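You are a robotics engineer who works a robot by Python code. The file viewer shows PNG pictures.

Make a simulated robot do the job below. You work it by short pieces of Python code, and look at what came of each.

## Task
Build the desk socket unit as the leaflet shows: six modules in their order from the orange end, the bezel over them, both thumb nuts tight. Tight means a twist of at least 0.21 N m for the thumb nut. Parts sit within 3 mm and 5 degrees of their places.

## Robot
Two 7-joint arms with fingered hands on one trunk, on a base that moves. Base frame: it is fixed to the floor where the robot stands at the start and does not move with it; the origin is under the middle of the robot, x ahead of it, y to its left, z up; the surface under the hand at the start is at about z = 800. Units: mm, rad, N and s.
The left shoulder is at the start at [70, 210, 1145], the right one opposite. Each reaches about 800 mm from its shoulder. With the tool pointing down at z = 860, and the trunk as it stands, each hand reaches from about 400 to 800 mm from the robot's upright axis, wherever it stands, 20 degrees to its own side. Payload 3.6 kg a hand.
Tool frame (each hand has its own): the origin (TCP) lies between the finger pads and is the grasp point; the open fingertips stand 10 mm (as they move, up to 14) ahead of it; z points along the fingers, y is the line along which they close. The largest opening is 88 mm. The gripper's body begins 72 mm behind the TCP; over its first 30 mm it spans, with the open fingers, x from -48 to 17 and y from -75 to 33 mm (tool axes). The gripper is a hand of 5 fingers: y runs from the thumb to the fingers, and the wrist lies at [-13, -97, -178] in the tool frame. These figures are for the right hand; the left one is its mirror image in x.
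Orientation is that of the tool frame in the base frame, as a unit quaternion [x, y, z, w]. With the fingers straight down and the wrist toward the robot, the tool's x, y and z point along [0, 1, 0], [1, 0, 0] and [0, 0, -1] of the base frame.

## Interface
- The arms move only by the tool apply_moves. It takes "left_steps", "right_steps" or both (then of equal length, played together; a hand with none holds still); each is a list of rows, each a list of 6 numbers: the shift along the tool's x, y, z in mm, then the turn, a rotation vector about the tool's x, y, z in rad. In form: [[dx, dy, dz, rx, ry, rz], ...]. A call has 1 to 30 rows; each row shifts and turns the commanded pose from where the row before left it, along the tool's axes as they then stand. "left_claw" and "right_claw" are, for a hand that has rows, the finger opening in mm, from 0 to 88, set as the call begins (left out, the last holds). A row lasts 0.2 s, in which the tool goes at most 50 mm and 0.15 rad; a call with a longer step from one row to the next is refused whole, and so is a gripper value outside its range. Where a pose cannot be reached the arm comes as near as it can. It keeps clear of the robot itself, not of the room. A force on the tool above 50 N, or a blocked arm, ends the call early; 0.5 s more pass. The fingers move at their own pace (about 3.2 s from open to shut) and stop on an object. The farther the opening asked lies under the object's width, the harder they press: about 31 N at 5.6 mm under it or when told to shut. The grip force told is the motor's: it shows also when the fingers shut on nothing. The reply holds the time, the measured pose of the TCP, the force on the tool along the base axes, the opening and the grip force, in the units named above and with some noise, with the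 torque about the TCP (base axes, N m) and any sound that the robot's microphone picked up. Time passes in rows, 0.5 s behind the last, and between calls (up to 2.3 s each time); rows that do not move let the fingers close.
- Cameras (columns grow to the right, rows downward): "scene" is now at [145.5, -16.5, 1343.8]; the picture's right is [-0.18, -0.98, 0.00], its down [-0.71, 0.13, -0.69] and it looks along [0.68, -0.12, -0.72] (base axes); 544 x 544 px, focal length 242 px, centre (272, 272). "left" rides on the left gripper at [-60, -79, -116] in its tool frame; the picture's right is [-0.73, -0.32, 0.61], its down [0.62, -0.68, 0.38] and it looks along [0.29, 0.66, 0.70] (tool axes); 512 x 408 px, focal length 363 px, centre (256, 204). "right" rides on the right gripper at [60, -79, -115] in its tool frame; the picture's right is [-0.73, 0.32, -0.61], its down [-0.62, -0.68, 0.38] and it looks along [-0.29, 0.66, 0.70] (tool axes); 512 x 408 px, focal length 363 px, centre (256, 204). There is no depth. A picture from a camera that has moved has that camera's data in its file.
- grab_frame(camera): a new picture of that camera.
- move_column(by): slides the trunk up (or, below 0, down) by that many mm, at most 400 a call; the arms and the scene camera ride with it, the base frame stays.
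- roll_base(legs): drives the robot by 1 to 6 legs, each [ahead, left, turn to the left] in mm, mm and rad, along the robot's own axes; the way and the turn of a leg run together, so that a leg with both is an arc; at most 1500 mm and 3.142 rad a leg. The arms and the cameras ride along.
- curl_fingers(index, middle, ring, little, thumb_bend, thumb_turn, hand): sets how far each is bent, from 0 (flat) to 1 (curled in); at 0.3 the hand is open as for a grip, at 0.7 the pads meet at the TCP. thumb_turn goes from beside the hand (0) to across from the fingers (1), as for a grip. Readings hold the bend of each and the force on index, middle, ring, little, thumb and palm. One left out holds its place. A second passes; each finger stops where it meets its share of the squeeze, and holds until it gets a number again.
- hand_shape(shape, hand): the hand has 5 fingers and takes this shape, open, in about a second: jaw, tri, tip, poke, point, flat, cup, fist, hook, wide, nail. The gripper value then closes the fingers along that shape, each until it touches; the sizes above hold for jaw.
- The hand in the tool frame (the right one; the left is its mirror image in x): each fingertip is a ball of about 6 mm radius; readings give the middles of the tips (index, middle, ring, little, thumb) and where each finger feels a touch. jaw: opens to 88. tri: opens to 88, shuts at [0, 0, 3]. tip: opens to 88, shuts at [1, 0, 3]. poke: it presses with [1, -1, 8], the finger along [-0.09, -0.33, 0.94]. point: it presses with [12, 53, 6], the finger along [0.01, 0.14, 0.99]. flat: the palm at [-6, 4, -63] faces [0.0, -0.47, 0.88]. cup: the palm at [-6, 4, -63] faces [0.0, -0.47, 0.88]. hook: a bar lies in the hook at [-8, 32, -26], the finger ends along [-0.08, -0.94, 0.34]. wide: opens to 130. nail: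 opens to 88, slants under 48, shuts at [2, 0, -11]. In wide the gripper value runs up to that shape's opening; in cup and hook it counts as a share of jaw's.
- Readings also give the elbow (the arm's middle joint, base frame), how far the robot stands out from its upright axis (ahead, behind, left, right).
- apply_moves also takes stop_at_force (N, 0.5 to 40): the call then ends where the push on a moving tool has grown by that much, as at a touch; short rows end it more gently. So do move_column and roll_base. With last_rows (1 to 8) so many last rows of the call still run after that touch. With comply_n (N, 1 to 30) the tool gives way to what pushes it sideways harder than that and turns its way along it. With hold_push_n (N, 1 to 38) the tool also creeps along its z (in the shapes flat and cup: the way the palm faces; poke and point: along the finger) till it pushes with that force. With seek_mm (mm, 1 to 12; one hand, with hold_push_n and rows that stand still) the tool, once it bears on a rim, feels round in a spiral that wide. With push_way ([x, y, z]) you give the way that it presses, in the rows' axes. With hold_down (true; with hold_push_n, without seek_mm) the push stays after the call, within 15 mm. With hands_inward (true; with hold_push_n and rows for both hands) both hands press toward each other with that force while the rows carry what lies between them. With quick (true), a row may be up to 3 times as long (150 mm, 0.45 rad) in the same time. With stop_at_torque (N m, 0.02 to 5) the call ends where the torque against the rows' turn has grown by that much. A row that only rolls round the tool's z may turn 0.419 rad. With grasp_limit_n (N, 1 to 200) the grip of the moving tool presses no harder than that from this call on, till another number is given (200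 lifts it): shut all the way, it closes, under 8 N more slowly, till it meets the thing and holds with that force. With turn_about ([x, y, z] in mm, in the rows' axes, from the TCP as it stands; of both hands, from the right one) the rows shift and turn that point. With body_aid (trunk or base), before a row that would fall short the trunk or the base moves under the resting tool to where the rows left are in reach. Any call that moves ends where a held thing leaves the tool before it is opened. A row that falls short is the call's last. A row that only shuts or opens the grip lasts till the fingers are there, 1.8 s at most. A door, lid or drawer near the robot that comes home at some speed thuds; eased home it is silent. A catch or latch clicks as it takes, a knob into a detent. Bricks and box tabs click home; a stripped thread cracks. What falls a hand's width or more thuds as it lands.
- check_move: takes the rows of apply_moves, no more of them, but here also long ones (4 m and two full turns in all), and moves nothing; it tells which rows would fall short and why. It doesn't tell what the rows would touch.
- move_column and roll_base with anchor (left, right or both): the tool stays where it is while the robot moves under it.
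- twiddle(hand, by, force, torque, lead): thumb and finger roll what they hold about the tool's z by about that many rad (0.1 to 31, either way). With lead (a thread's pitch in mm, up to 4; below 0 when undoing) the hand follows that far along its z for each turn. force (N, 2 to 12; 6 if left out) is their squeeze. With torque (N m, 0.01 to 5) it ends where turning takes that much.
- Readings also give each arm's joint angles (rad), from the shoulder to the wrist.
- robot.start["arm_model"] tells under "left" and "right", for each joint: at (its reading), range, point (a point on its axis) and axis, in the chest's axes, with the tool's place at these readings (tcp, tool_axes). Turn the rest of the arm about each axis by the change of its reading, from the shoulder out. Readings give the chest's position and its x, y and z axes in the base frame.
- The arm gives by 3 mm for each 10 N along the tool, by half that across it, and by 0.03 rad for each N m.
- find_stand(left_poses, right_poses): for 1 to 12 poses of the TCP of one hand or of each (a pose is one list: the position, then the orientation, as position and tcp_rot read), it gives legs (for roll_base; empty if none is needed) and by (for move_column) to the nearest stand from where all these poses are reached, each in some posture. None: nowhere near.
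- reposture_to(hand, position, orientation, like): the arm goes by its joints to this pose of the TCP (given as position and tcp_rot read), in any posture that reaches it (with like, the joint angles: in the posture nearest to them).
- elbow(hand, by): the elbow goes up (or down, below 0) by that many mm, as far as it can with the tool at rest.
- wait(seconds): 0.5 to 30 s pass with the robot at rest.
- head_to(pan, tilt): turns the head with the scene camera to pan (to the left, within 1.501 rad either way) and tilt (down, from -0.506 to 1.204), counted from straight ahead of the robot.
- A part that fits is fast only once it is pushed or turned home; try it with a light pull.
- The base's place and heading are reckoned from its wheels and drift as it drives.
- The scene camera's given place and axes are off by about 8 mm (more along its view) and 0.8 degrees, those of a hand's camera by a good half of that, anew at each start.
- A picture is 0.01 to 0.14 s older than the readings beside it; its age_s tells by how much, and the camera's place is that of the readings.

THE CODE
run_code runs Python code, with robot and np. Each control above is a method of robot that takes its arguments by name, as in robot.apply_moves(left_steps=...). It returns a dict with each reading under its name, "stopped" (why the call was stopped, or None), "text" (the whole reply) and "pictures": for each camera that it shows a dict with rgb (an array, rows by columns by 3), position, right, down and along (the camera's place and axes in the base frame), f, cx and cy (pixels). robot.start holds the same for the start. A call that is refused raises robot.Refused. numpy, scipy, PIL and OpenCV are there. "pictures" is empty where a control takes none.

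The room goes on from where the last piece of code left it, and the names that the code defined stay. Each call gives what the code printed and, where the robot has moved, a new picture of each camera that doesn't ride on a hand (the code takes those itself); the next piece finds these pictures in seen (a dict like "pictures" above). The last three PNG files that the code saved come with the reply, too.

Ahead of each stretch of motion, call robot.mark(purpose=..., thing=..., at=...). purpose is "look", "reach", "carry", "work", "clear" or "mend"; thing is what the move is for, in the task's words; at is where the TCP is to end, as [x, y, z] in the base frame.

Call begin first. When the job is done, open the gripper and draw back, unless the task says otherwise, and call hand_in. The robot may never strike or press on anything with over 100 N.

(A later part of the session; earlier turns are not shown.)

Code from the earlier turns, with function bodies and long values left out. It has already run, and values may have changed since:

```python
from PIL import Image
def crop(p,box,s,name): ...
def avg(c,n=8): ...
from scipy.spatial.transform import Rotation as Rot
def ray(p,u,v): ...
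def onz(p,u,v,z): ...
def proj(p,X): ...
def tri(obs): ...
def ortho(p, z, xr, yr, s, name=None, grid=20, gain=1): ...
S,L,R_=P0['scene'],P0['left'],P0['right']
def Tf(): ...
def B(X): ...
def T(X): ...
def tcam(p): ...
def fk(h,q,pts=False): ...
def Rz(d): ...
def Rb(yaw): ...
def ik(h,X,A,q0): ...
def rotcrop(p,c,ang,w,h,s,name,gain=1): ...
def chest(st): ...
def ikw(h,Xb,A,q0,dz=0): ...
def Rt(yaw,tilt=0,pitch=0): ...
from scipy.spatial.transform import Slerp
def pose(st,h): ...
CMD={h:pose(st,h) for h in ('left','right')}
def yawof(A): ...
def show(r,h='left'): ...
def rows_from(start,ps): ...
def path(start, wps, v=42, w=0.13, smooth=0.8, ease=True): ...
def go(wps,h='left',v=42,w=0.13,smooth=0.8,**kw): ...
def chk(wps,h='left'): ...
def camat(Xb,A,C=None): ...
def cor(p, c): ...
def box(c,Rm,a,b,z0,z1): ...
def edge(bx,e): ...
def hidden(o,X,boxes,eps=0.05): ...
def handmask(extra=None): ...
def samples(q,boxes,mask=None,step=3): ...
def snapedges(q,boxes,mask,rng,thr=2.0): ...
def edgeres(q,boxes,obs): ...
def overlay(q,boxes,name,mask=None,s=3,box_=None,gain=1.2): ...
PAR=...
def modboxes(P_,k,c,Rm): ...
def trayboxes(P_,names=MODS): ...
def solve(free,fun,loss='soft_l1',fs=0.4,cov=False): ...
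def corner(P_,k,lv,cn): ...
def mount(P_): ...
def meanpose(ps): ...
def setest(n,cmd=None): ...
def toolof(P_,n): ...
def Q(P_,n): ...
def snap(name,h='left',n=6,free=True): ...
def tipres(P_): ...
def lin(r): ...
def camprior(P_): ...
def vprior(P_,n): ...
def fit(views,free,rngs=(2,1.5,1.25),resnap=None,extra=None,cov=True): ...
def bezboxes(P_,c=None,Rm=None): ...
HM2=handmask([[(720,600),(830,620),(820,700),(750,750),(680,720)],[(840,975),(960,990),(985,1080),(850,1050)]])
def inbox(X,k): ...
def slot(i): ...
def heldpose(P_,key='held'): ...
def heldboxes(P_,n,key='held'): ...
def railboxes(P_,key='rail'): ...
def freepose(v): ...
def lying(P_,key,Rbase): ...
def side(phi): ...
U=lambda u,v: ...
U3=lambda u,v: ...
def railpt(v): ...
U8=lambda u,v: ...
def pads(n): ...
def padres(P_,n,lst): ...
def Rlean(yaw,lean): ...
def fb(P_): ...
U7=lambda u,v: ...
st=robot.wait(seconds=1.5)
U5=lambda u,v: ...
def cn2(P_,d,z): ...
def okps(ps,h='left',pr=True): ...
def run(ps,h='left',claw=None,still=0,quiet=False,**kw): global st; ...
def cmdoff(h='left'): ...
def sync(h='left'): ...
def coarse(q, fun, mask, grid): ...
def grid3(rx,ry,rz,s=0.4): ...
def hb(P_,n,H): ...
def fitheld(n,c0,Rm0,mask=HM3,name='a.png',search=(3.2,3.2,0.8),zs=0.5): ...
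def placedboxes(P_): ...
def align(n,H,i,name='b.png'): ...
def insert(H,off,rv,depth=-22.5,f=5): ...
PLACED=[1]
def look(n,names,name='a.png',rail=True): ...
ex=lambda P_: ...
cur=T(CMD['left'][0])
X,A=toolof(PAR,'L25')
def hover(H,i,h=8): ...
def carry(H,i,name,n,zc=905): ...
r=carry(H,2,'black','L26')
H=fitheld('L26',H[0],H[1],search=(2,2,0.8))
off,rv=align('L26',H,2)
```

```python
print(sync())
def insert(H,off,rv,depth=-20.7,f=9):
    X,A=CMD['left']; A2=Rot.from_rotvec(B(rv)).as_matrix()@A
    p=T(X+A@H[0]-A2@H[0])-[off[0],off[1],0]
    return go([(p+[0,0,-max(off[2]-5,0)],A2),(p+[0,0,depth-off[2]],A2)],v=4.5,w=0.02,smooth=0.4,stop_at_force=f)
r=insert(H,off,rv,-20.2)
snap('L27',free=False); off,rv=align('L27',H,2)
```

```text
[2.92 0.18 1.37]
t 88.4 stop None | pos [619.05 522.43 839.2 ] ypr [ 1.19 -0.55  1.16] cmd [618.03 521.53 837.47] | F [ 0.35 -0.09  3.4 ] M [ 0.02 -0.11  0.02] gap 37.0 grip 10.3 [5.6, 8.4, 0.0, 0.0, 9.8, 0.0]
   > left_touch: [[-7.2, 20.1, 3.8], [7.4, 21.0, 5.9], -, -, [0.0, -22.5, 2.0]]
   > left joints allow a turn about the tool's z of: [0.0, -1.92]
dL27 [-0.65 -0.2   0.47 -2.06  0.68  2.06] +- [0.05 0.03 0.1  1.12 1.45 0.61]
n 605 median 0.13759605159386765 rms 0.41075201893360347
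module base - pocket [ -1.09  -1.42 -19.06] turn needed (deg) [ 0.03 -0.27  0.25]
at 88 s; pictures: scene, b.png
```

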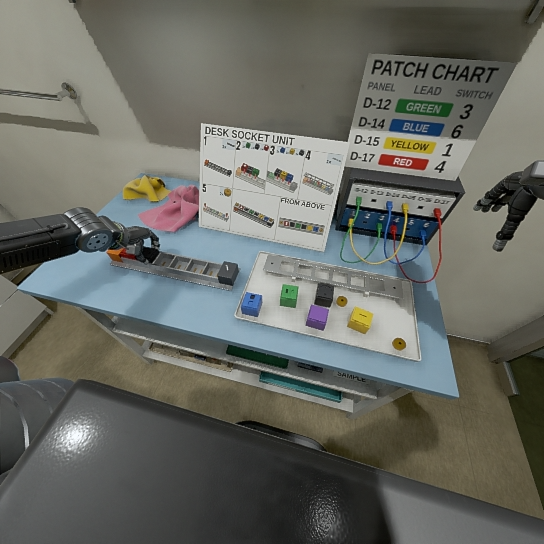

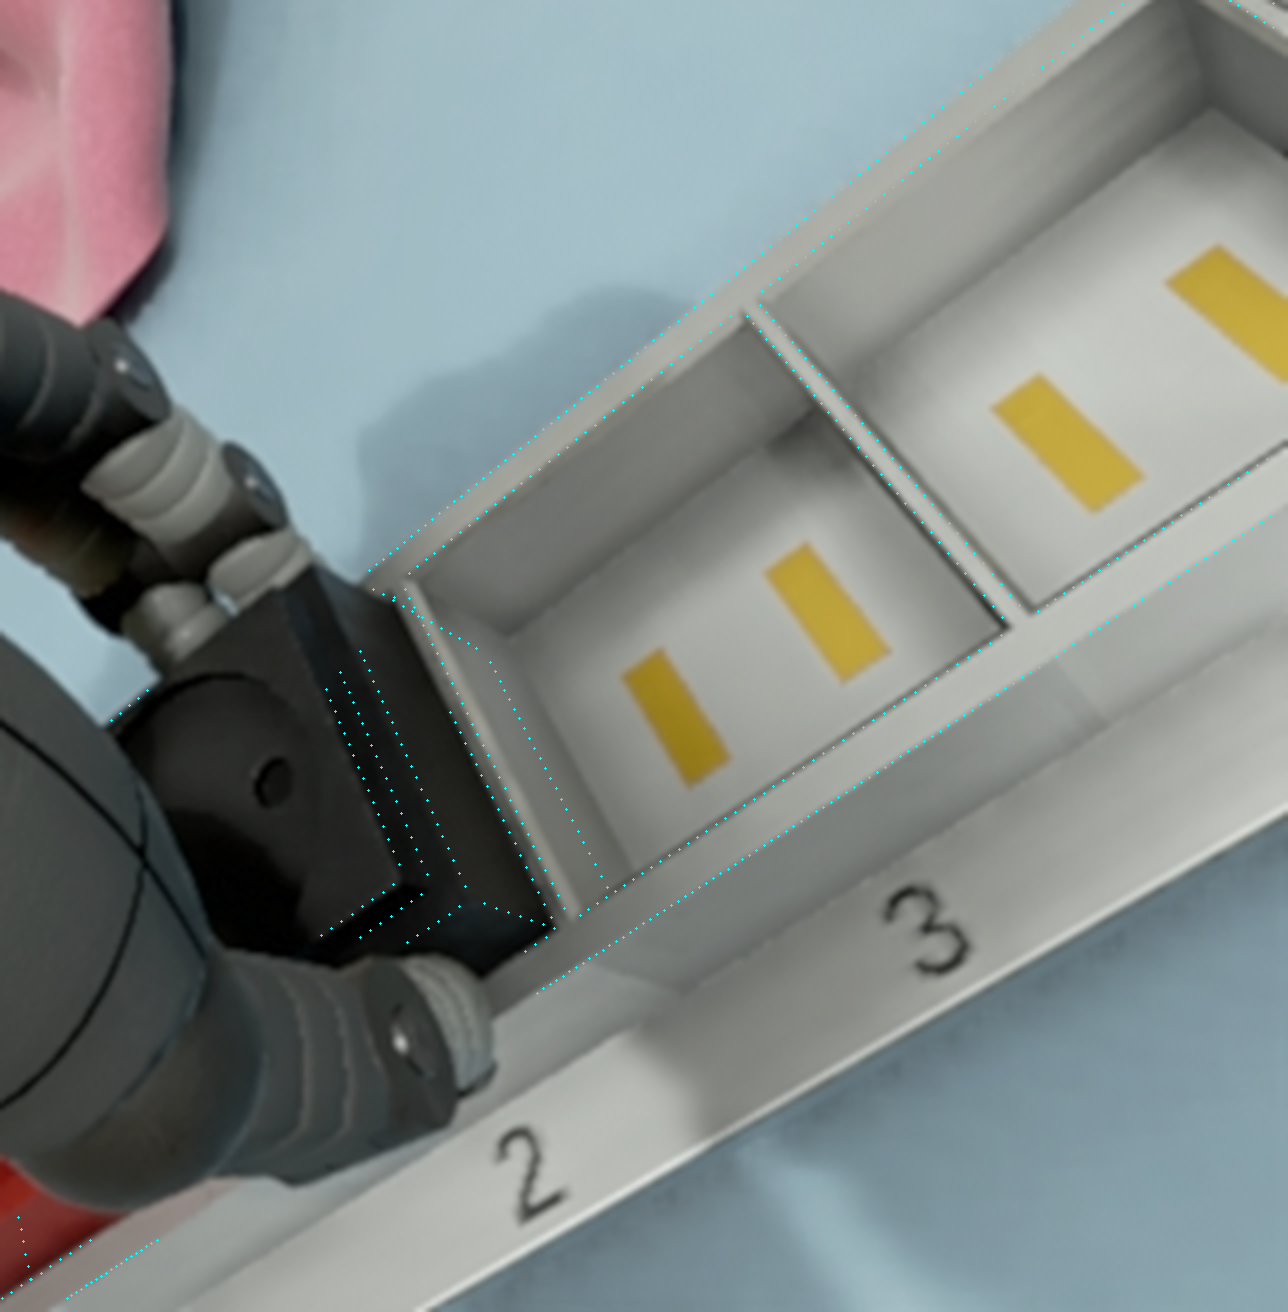

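```python
def release(i,n):
    global PLACED
    cur=T(CMD['left'][0]); robot.mark(purpose="clear",thing="module in pocket %d"%i,at=list(B(cur+[0,0,38])))
    r=run([],claw=52,still=1); snap(n,free=False); PLACED=sorted(set(PLACED+[i]))
    X,A=toolof(PAR,n); Hs=(A.T@(slot(i)+[0,0,-20.7]-X),A.T@Rz(PAR['rail'][3])); align(n,Hs,i)
    overlay(Q(PAR,n),dict(railboxes(PAR),**placedboxes(PAR)),'b.png',HM2,4,(190,150,420,380))
def reach(G,A1,name,zc=888,h=24,claw=54):
    cur=T(CMD['left'][0]); A0=CMD['left'][1]; sl=Slerp([0,1],Rot.from_matrix([A0,A1])); u=(G-cur)*[1,1,0]; u/=np.linalg.norm(u)
    p1=cur+u*35; p1[2]=zc; p2=G-u*35; p2[2]=zc
    ps=path(CMD['left'],[(cur+[0,0,34],A0),(p1,sl(0.07).as_matrix()),(p2,sl(0.93).as_matrix()),(G+[0,0,h+10],A1),(G+[0,0,h],A1)],smooth=0.6)
    assert okps(ps+path(ps[-1],[(G,A1)],v=15))
    robot.mark(purpose="reach",thing=name,at=list(B(G)))
    r=run(ps,claw=claw); print(st['left_joint angles']); return r
release(2,'L28')
G=np.array([PAR['green'][0],PAR['green'][1]+1.5,836.0])
r=reach(G,Rb(90),'green module'); snap('L29',free=False); e=look('L29',['green','blue'])
```

```text
t 90.5 stop None | pos [619.04 522.75 839.2 ] ypr [ 1.19 -0.64  1.09] cmd [618.03 521.53 837.47] | F [-1.19 -0.54  0.2 ] M [ 0.01  0.01 -0.01] gap 52.1 grip 0.1 [0.0, 0.1, 0.0, 0.1, 0.1, 0.0]
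   > left_mean force: [0.18, -0.25, 0.13]
   > right_mean force: [-0.04, -0.21, -0.01]
   > left joints allow a turn about the tool's z of: [0.0, -1.92]
dL28 [-0.55 -0.16  0.21 -4.41  0.49  0.81] +- [0.04 0.03 0.09 1.04 1.41 0.57]
n 616 median 0.08523685668589875 rms 0.3979471259299773
module base - pocket [ -0.57  -0.3  -20.53] turn needed (deg) [ 0.25 -0.03 -0.05]
18 every row is in reach
t 94.8 stop None | pos [588.39 117.53 858.1 ] ypr [89.72 -0.35  0.64] cmd [589.12 117.23 860.  ] | F [-0.27  0.75 -0.7 ] M [-0.02 -0.02  0.04] gap 53.6 grip 0.1 [0.0, 0.0, 0.0, 0.0, 0.1, 0.0]
   > left joints allow a turn about the tool's z of: [2.443, -0.349]
[1.955, -0.087, -2.396, 1.609, 1.937, -1.407, 2.95]
dL29 [-0.18  0.17 -0.56 -0.73  1.43  0.47] +- [0.07 0.07 0.16 0.73 1.37 0.47]
n 604 median 0.23957360692601595 rms 0.4500598110121904
hand - command [-0.86  1.03 -2.22]
at 95 s; pictures: scene, b.png, a.png
```

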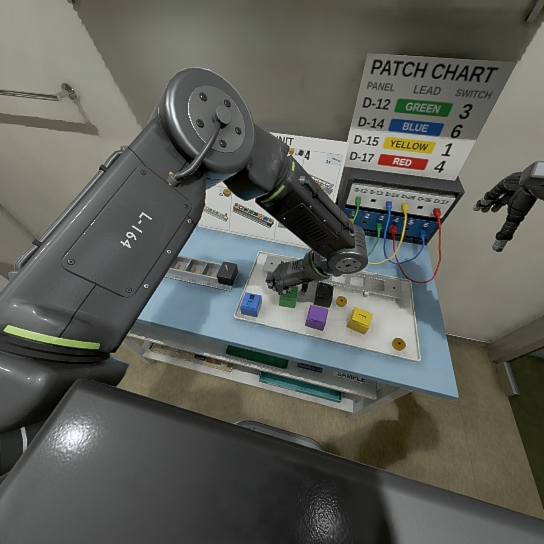

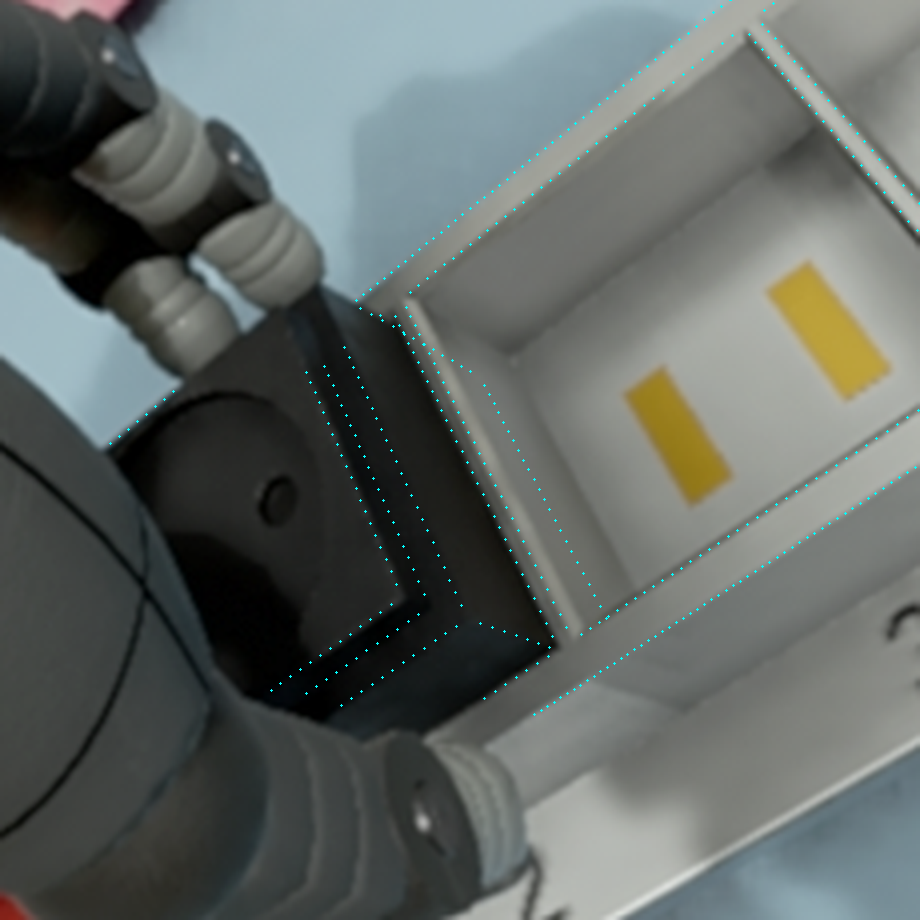

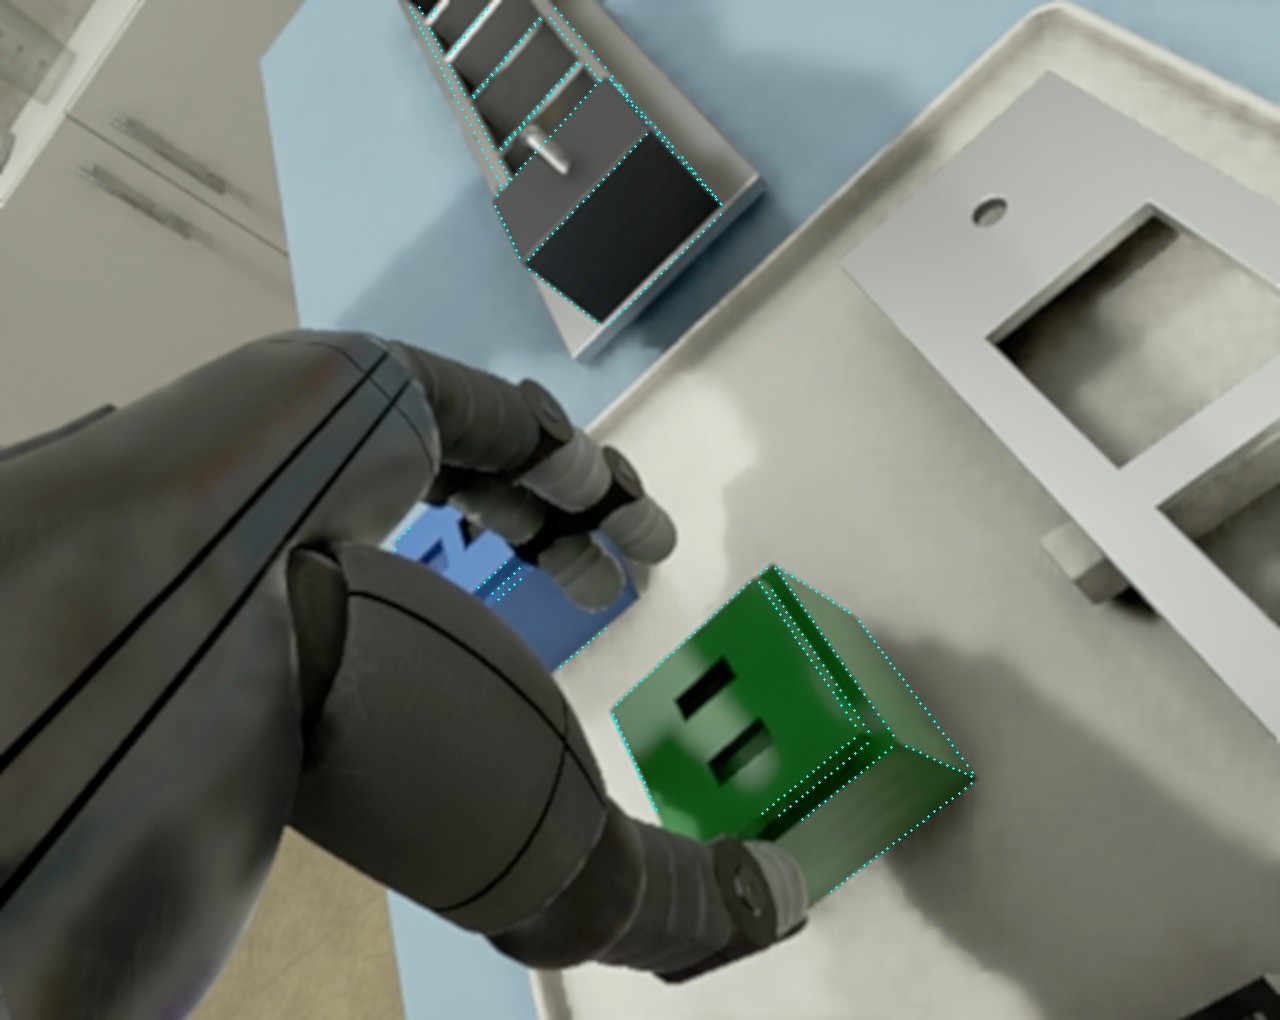

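```python
def grab(G,k,n,zt=836.0):
    A=CMD['left'][1]
    r=go([(G,A)],v=10)
    dz=zt-r['left_position'][2]
    if dz<-1.6: r=go([(G+[0,0,dz],A)],v=10)
    r=run([],claw=0,still=1,grasp_limit_n=10); snap(n,free=False); X,A=toolof(PAR,n)
    yw=PAR[k][2]-180*round((PAR[k][2]-yawof(Tf()@A)[0])/180)
    H=fitheld(n,A.T@([*PAR[k][:2],805.85]-X),A.T@Rz(yw),name='c.png')
    assert H[0][2]<32 and r['left_finger forces'][4]>7
    return H
def carry(H,i,name,n,zc=905):
    cur=T(CMD['left'][0]); A0=CMD['left'][1]; hv,A=hover(H,i)
    robot.mark(purpose="carry",thing="%s module to pocket %d"%(name,i),at=list(B(hv-[0,0,28])))
    sl=Slerp([0,1],Rot.from_matrix([A0,A])); u=(hv-cur)*[1,1,0]; Ld=np.linalg.norm(u); u/=Ld
    p1=cur+u*45; p1[2]=zc; p2=hv-u*min(40,max(hv[1]-335,2)); p2[2]=zc
    r=go([(cur+[0,0,50],sl(0.01).as_matrix()),(p1,sl(0.12).as_matrix()),(p2,sl(0.95).as_matrix()),(hv-u*2+[0,0,18],A),(hv,A)],v=36,w=0.12,smooth=0.6)
    print(sync()); snap(n,free=False); return r
H=grab(G+[0.5,0,0.3],'green','L30')
r=carry(H,3,'green','L31')
H=fitheld('L31',H[0],H[1],search=(2,2,0.8)); off,rv=align('L31',H,3)
```

```text
t 96.2 stop None | pos [587.69 118.55 835.3 ] ypr [89.72 -0.35  0.64] cmd [589.62 117.23 836.3 ] | F [-0.3   0.53  0.3 ] M [0.   0.   0.01] gap 53.6 grip 0.1 [0.0, 0.0, 0.0, 0.0, 0.0, 0.1]
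   > left joints allow a turn about the tool's z of: [2.618, -0.175]
t 98.0 stop None | pos [587.69 118.55 835.2 ] ypr [89.72 -0.35  0.64] cmd [589.62 117.23 836.3 ] | F [-1.26 -0.35  0.9 ] M [-0.02 -0.01  0.  ] gap 36.4 grip 10.2 [5.1, 5.0, 0.0, 0.0, 10.1, 0.1]
   > left_mean force: [0.05, -0.07, -0.02]
   > left_touch: [[-6.9, 20.3, 3.5], [6.7, 19.1, 3.2], -, -, [-0.6, -22.8, 2.7]]
   > right_mean force: [0.01, 0.06, 0.01]
   > left joints allow a turn about the tool's z of: [2.618, -0.175]
held (np.int64(141), array([-2.51, -2.24, 28.16,  0.15, -0.49,  1.3 ]), 199)
t 102.7 stop None | pos [620.7  485.15 866.2 ] ypr [-3.25  0.29  1.02] cmd [619.87 483.91 866.61] | F [ 0.53 -0.87 -0.4 ] M [-0.    0.04 -0.01] gap 35.6 grip 10.4 [4.8, 4.9, 0.1, 0.1, 9.6, 0.1]
   > left_touch: [[-7.2, 20.1, 3.4], [7.6, 19.5, 2.9], -, -, [1.1, -23.4, 3.2]]
   > left joints allow a turn about the tool's z of: [1.745, -1.571]
[-0.21  0.14 -0.53]
held (np.int64(162), array([-2.38, -2.94, 27.87,  0.17,  0.52, -0.03]), 191)
dL31 [-0.71  0.16 -0.87  1.31  0.89  2.35] +- [0.05 0.05 0.12 1.1  2.02 0.69]
n 546 median 0.12795463418890254 rms 0.3970218368639729
module base - pocket [-0.86  0.85  6.8 ] turn needed (deg) [-0.48 -1.02  0.11]
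at 103 s; pictures: scene, c.png, a.png, b.png
```

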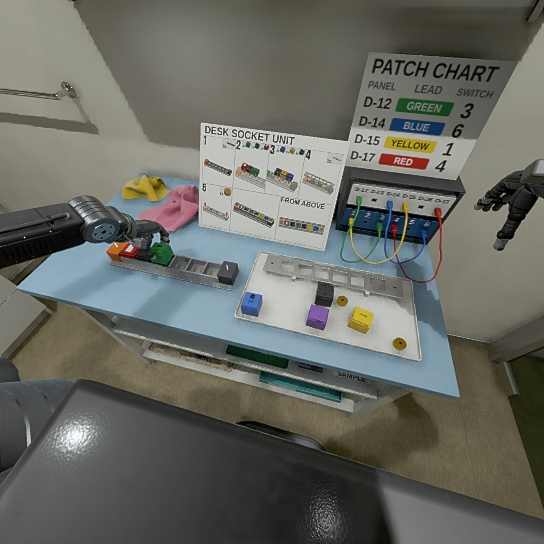

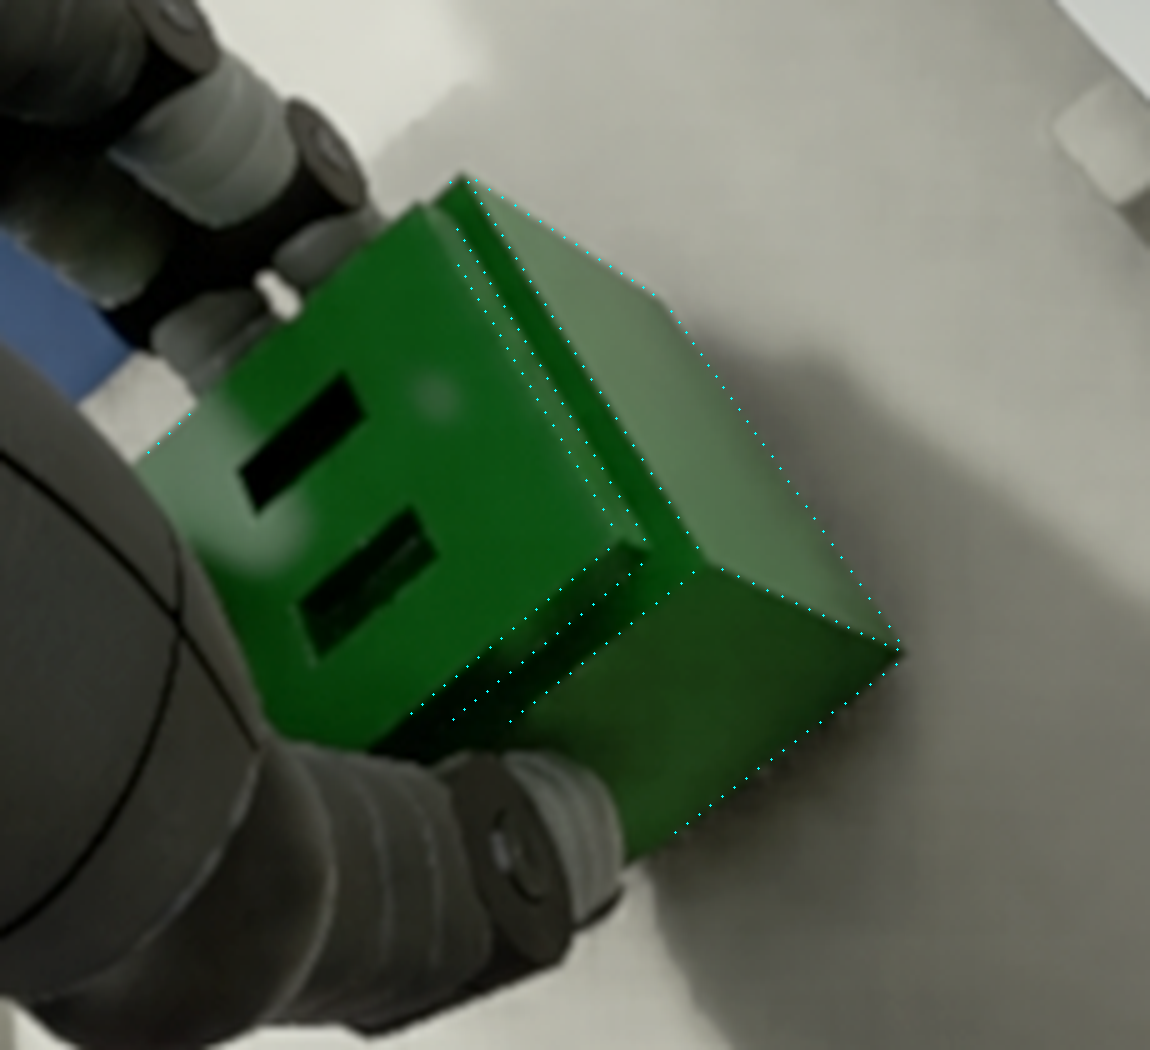

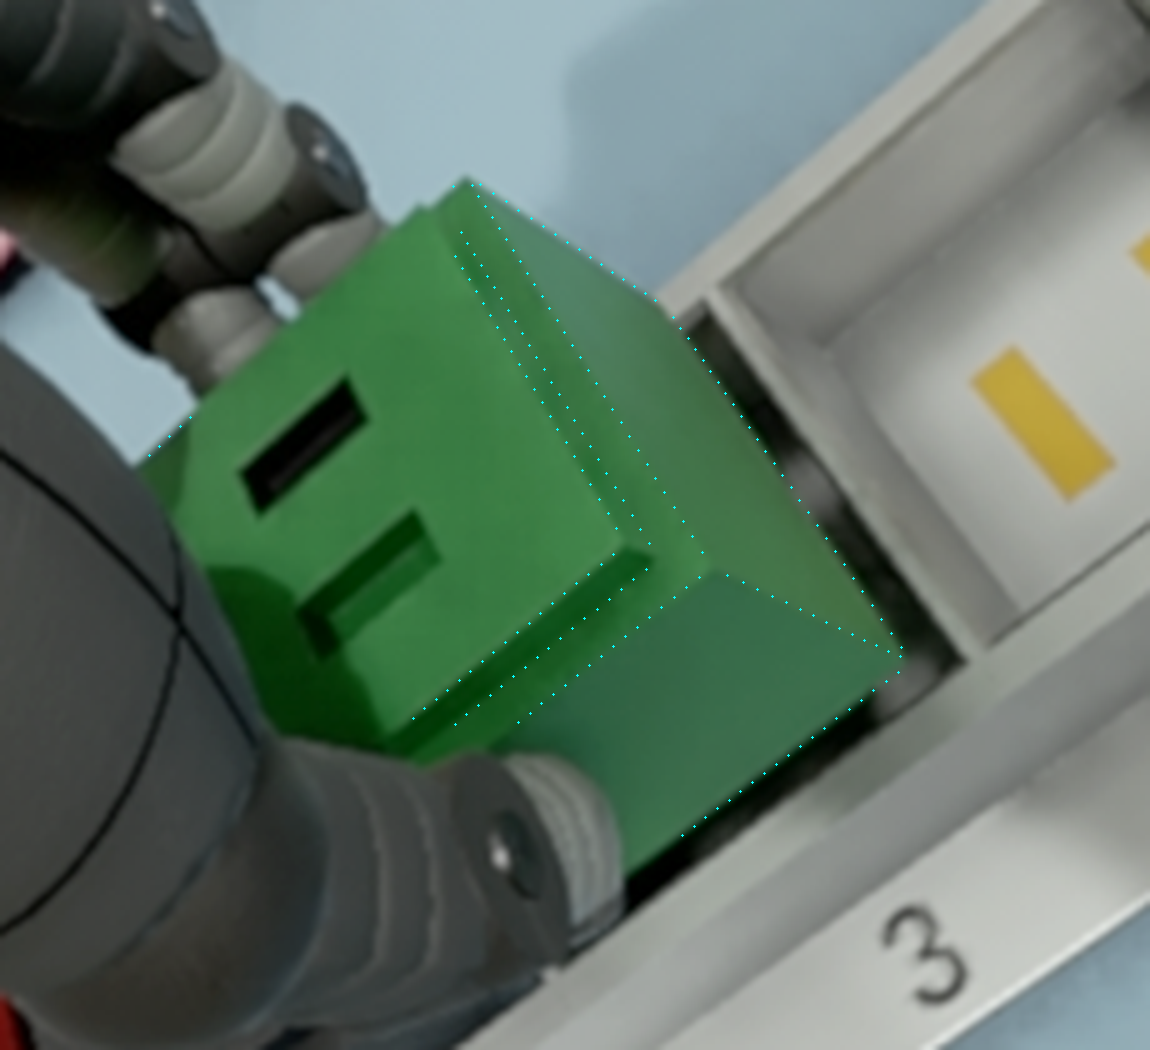

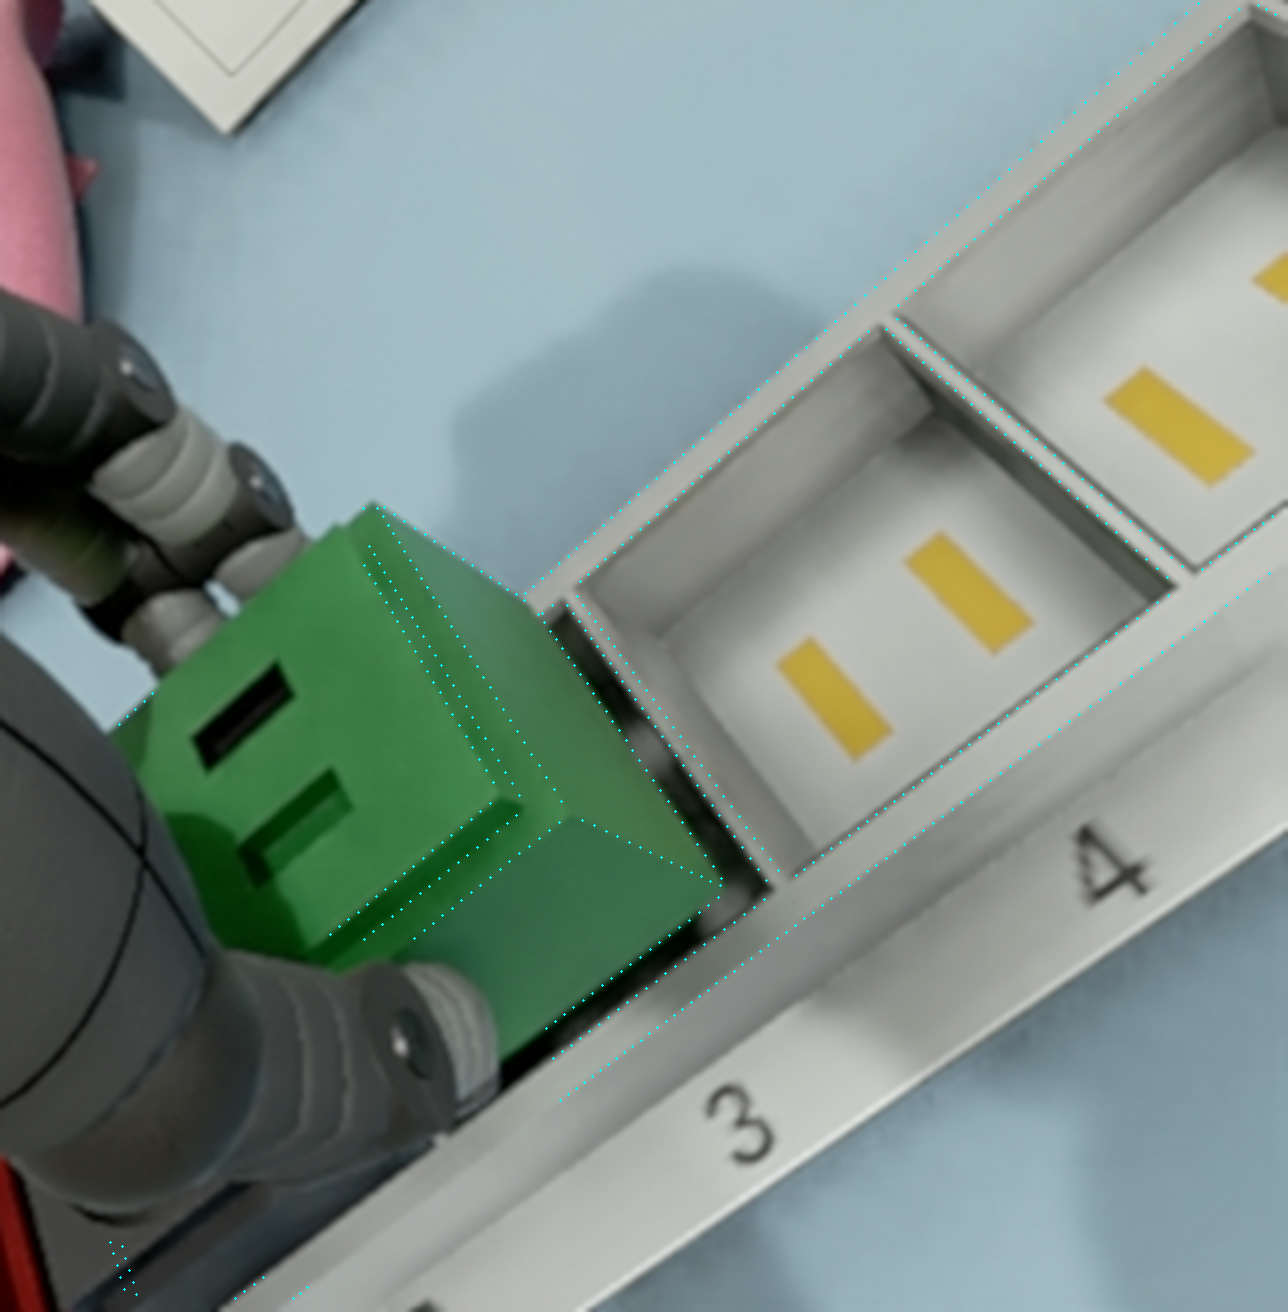

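```python
r=insert(H,off,rv,-19.3)
snap('L32',free=False); off,rv=align('L32',H,3)
assert off[2]<-16
release(3,'L33')
a=ortho(Q(PAR,'L2'),843,(583,635),(150,195),10,grid=0,gain=1.8); b=ortho(Q(PAR,'L2'),843,(588,640),(6,51),10,grid=0,gain=1.8); c_=ortho(Q(PAR,'L3'),843,(588,640),(6,51),10,grid=0,gain=1.8); d_=ortho(tcam(R_),838,(576,628),(-3,42),10,grid=0,gain=1.8)
Image.fromarray(np.hstack([np.array(x) for x in (a,b,c_,d_)])).save('a.png')
```

```text
t 104.7 stop None | pos [619.75 483.1  839.5 ] ypr [-3.17 -0.92  0.77] cmd [620.02 483.45 840.02] | F [-0.32  0.31  0.  ] M [ 0.02 -0.02  0.  ] gap 35.6 grip 10.1 [5.1, 5.2, 0.1, 0.0, 9.7, 0.1]
   > left_touch: [[-6.9, 20.6, 3.9], [6.8, 18.0, 2.5], -, -, [-0.4, -22.8, 2.5]]
   > left joints allow a turn about the tool's z of: [0.0, -1.92]
dL32 [-0.15  0.31  0.37 -0.74  3.43  0.87] +- [0.06 0.03 0.12 1.11 1.54 0.61]
n 558 median 0.057985931986459974 rms 0.39508254898449147
module base - pocket [ -0.89  -0.74 -18.22] turn needed (deg) [-0.12  0.05  0.16]
t 106.3 stop None | pos [619.46 483.   839.7 ] ypr [-3.17 -0.92  0.77] cmd [620.02 483.45 840.02] | F [ 0.32 -0.31 -0.4 ] M [-0.01  0.01  0.01] gap 52.7 grip 0.1 [0.0, 0.0, 0.0, 0.0, 0.1, 0.0]
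   > left_mean force: [0.15, 0.05, 0.18]
   > right_mean force: [-0.07, 0.1, 0.08]
   > left joints allow a turn about the tool's z of: [0.0, -1.92]
dL33 [-0.22  0.3   0.4  -0.04  2.94  0.89] +- [0.06 0.03 0.12 1.17 1.57 0.66]
n 562 median 0.08964235569166727 rms 0.4152295553352816
module base - pocket [ -0.31   0.3  -20.29] turn needed (deg) [ 0.   -0.17 -0.05]
at 106 s; pictures: scene, b.png, a.png
```

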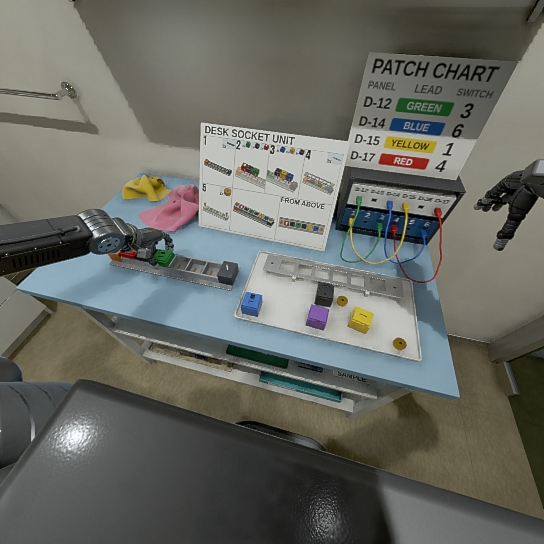

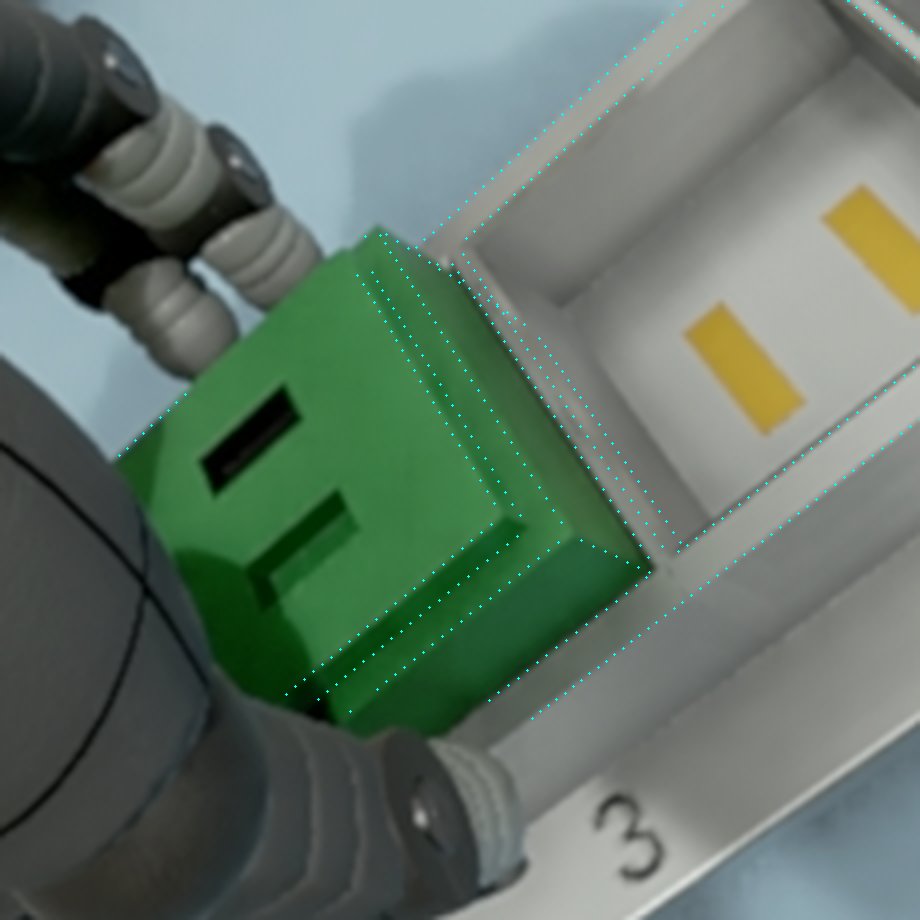

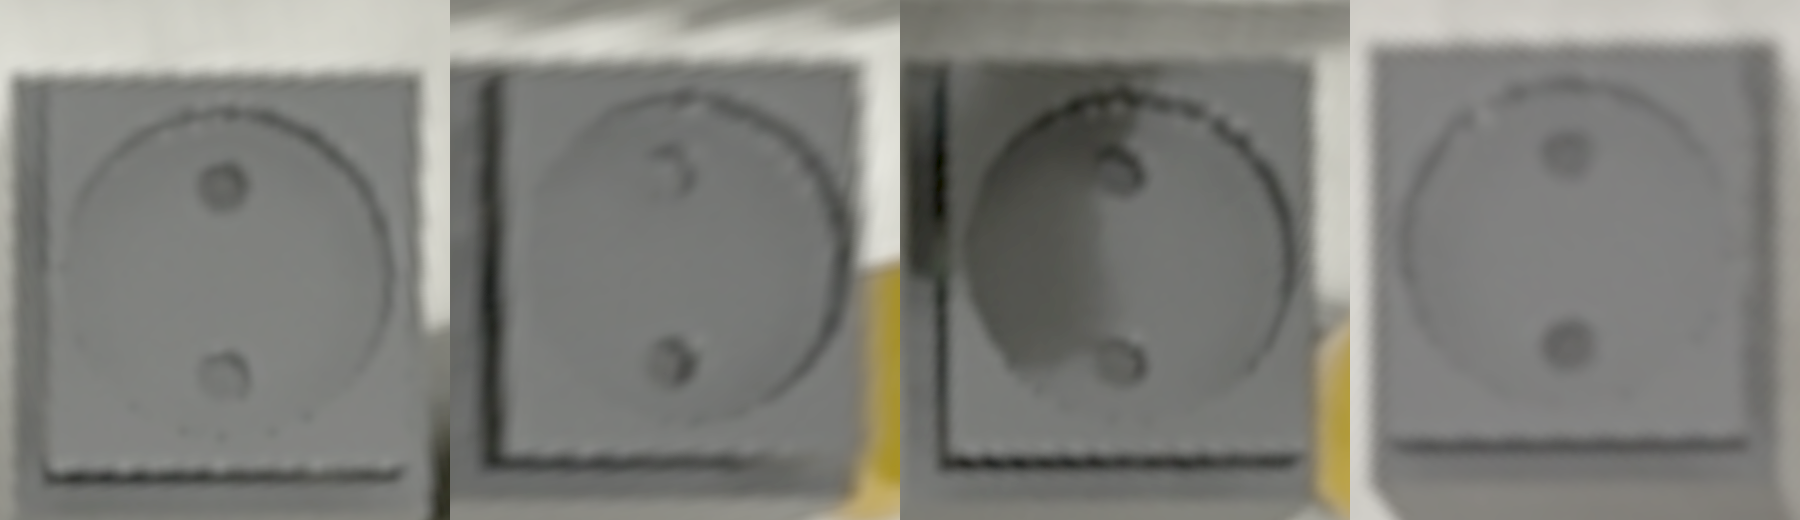

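```python
G=np.array([PAR['blk1'][0],PAR['blk1'][1]-1.5,835.8])
r=reach(G,Rb(-89.6),'second black module'); snap('L34',free=False); e=look('L34',['blk1','pur','yel'],rail=False)
assert np.abs(e[:2]).max()<3.5
H=grab(G-e*[0.7,0.7,0.6],'blk1','L35')
r=carry(H,4,'second black','L36')
H=fitheld('L36',H[0],H[1],search=(2,2,0.8),name='c.png'); off,rv=align('L36',H,4)
```

```text
18 every row is in reach
t 110.0 stop None | pos [611.17  26.85 858.9 ] ypr [-89.81   0.09  -0.83] cmd [613.38  27.29 859.8 ] | F [-0.18  0.79  0.7 ] M [-0.03 -0.   -0.01] gap 55.5 grip 0.0 [0.0, 0.1, 0.0, 0.0, 0.0, 0.0]
   > left joints allow a turn about the tool's z of: [1.047, -0.175]
[1.559, 0.44, -1.868, 1.628, 1.897, -0.691, -0.569]
dL34 [ 0.34  0.39  0.15 -0.62 -3.17 -0.06] +- [0.03 0.03 0.08 0.65 1.01 0.38]
n 911 median 0.24170930864399792 rms 0.4788664305834561
hand - command [-1.85 -0.21 -0.56]
t 111.8 stop None | pos [611.32  27.33 834.9 ] ypr [-89.81   0.22  -0.74] cmd [614.67  27.44 836.13] | F [ 0.15  0.16 -0.5 ] M [-0.01  0.02 -0.01] gap 55.5 grip 0.1 [0.1, 0.0, 0.1, 0.1, 0.0, 0.0]
   > left joints allow a turn about the tool's z of: [1.047, -0.175]
t 113.4 stop None | pos [612.9   27.37 834.  ] ypr [-89.81   0.22  -0.74] cmd [614.67  27.44 836.13] | F [-1.51  0.94 -0.4 ] M [-0.04  0.04 -0.03] gap 36.8 grip 9.4 [5.4, 5.0, 0.0, 0.1, 10.2, 0.0]
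   > left_mean force: [0.01, 0.05, 0.21]
   > left_touch: [[-7.9, 19.8, 3.1], [8.4, 19.2, 2.8], -, -, [-0.1, -23.2, 1.7]]
   > right_mean force: [-0.26, 0.04, -0.1]
   > left joints allow a turn about the tool's z of: [1.047, -0.175]
held (np.int64(159), array([ 0.94, -2.39, 28.42, -0.22,  0.04, -0.2 ]), 189)
t 118.0 stop None | pos [617.54 431.85 867.7 ] ypr [-0.53  1.31 -0.48] cmd [620.4  432.38 866.8 ] | F [-0.61 -0.65  0.5 ] M [-0.02  0.03 -0.01] gap 36.6 grip 10.0 [5.2, 4.9, 0.0, 0.0, 10.2, 0.0]
   > left_touch: [[-7.6, 18.9, 2.6], [6.9, 19.7, 3.0], -, -, [0.4, -22.8, 2.4]]
   > left joints allow a turn about the tool's z of: [1.92, -1.571]
[ 0.39  0.37 -0.7 ]
held (np.int64(155), array([ 0.37, -3.1 , 27.79,  0.37, -0.49,  0.12]), 184)
dL36 [ 0.72  0.03  0.16  2.79 -1.03  2.59] +- [0.07 0.09 0.18 2.04 2.22 0.9 ]
n 496 median 0.06895537852601173 rms 0.413892958503298
module base - pocket [-3.04 -0.82 10.04] turn needed (deg) [ 0.05 -1.21  0.14]
at 118 s; pictures: scene, a.png, c.png, b.png
```

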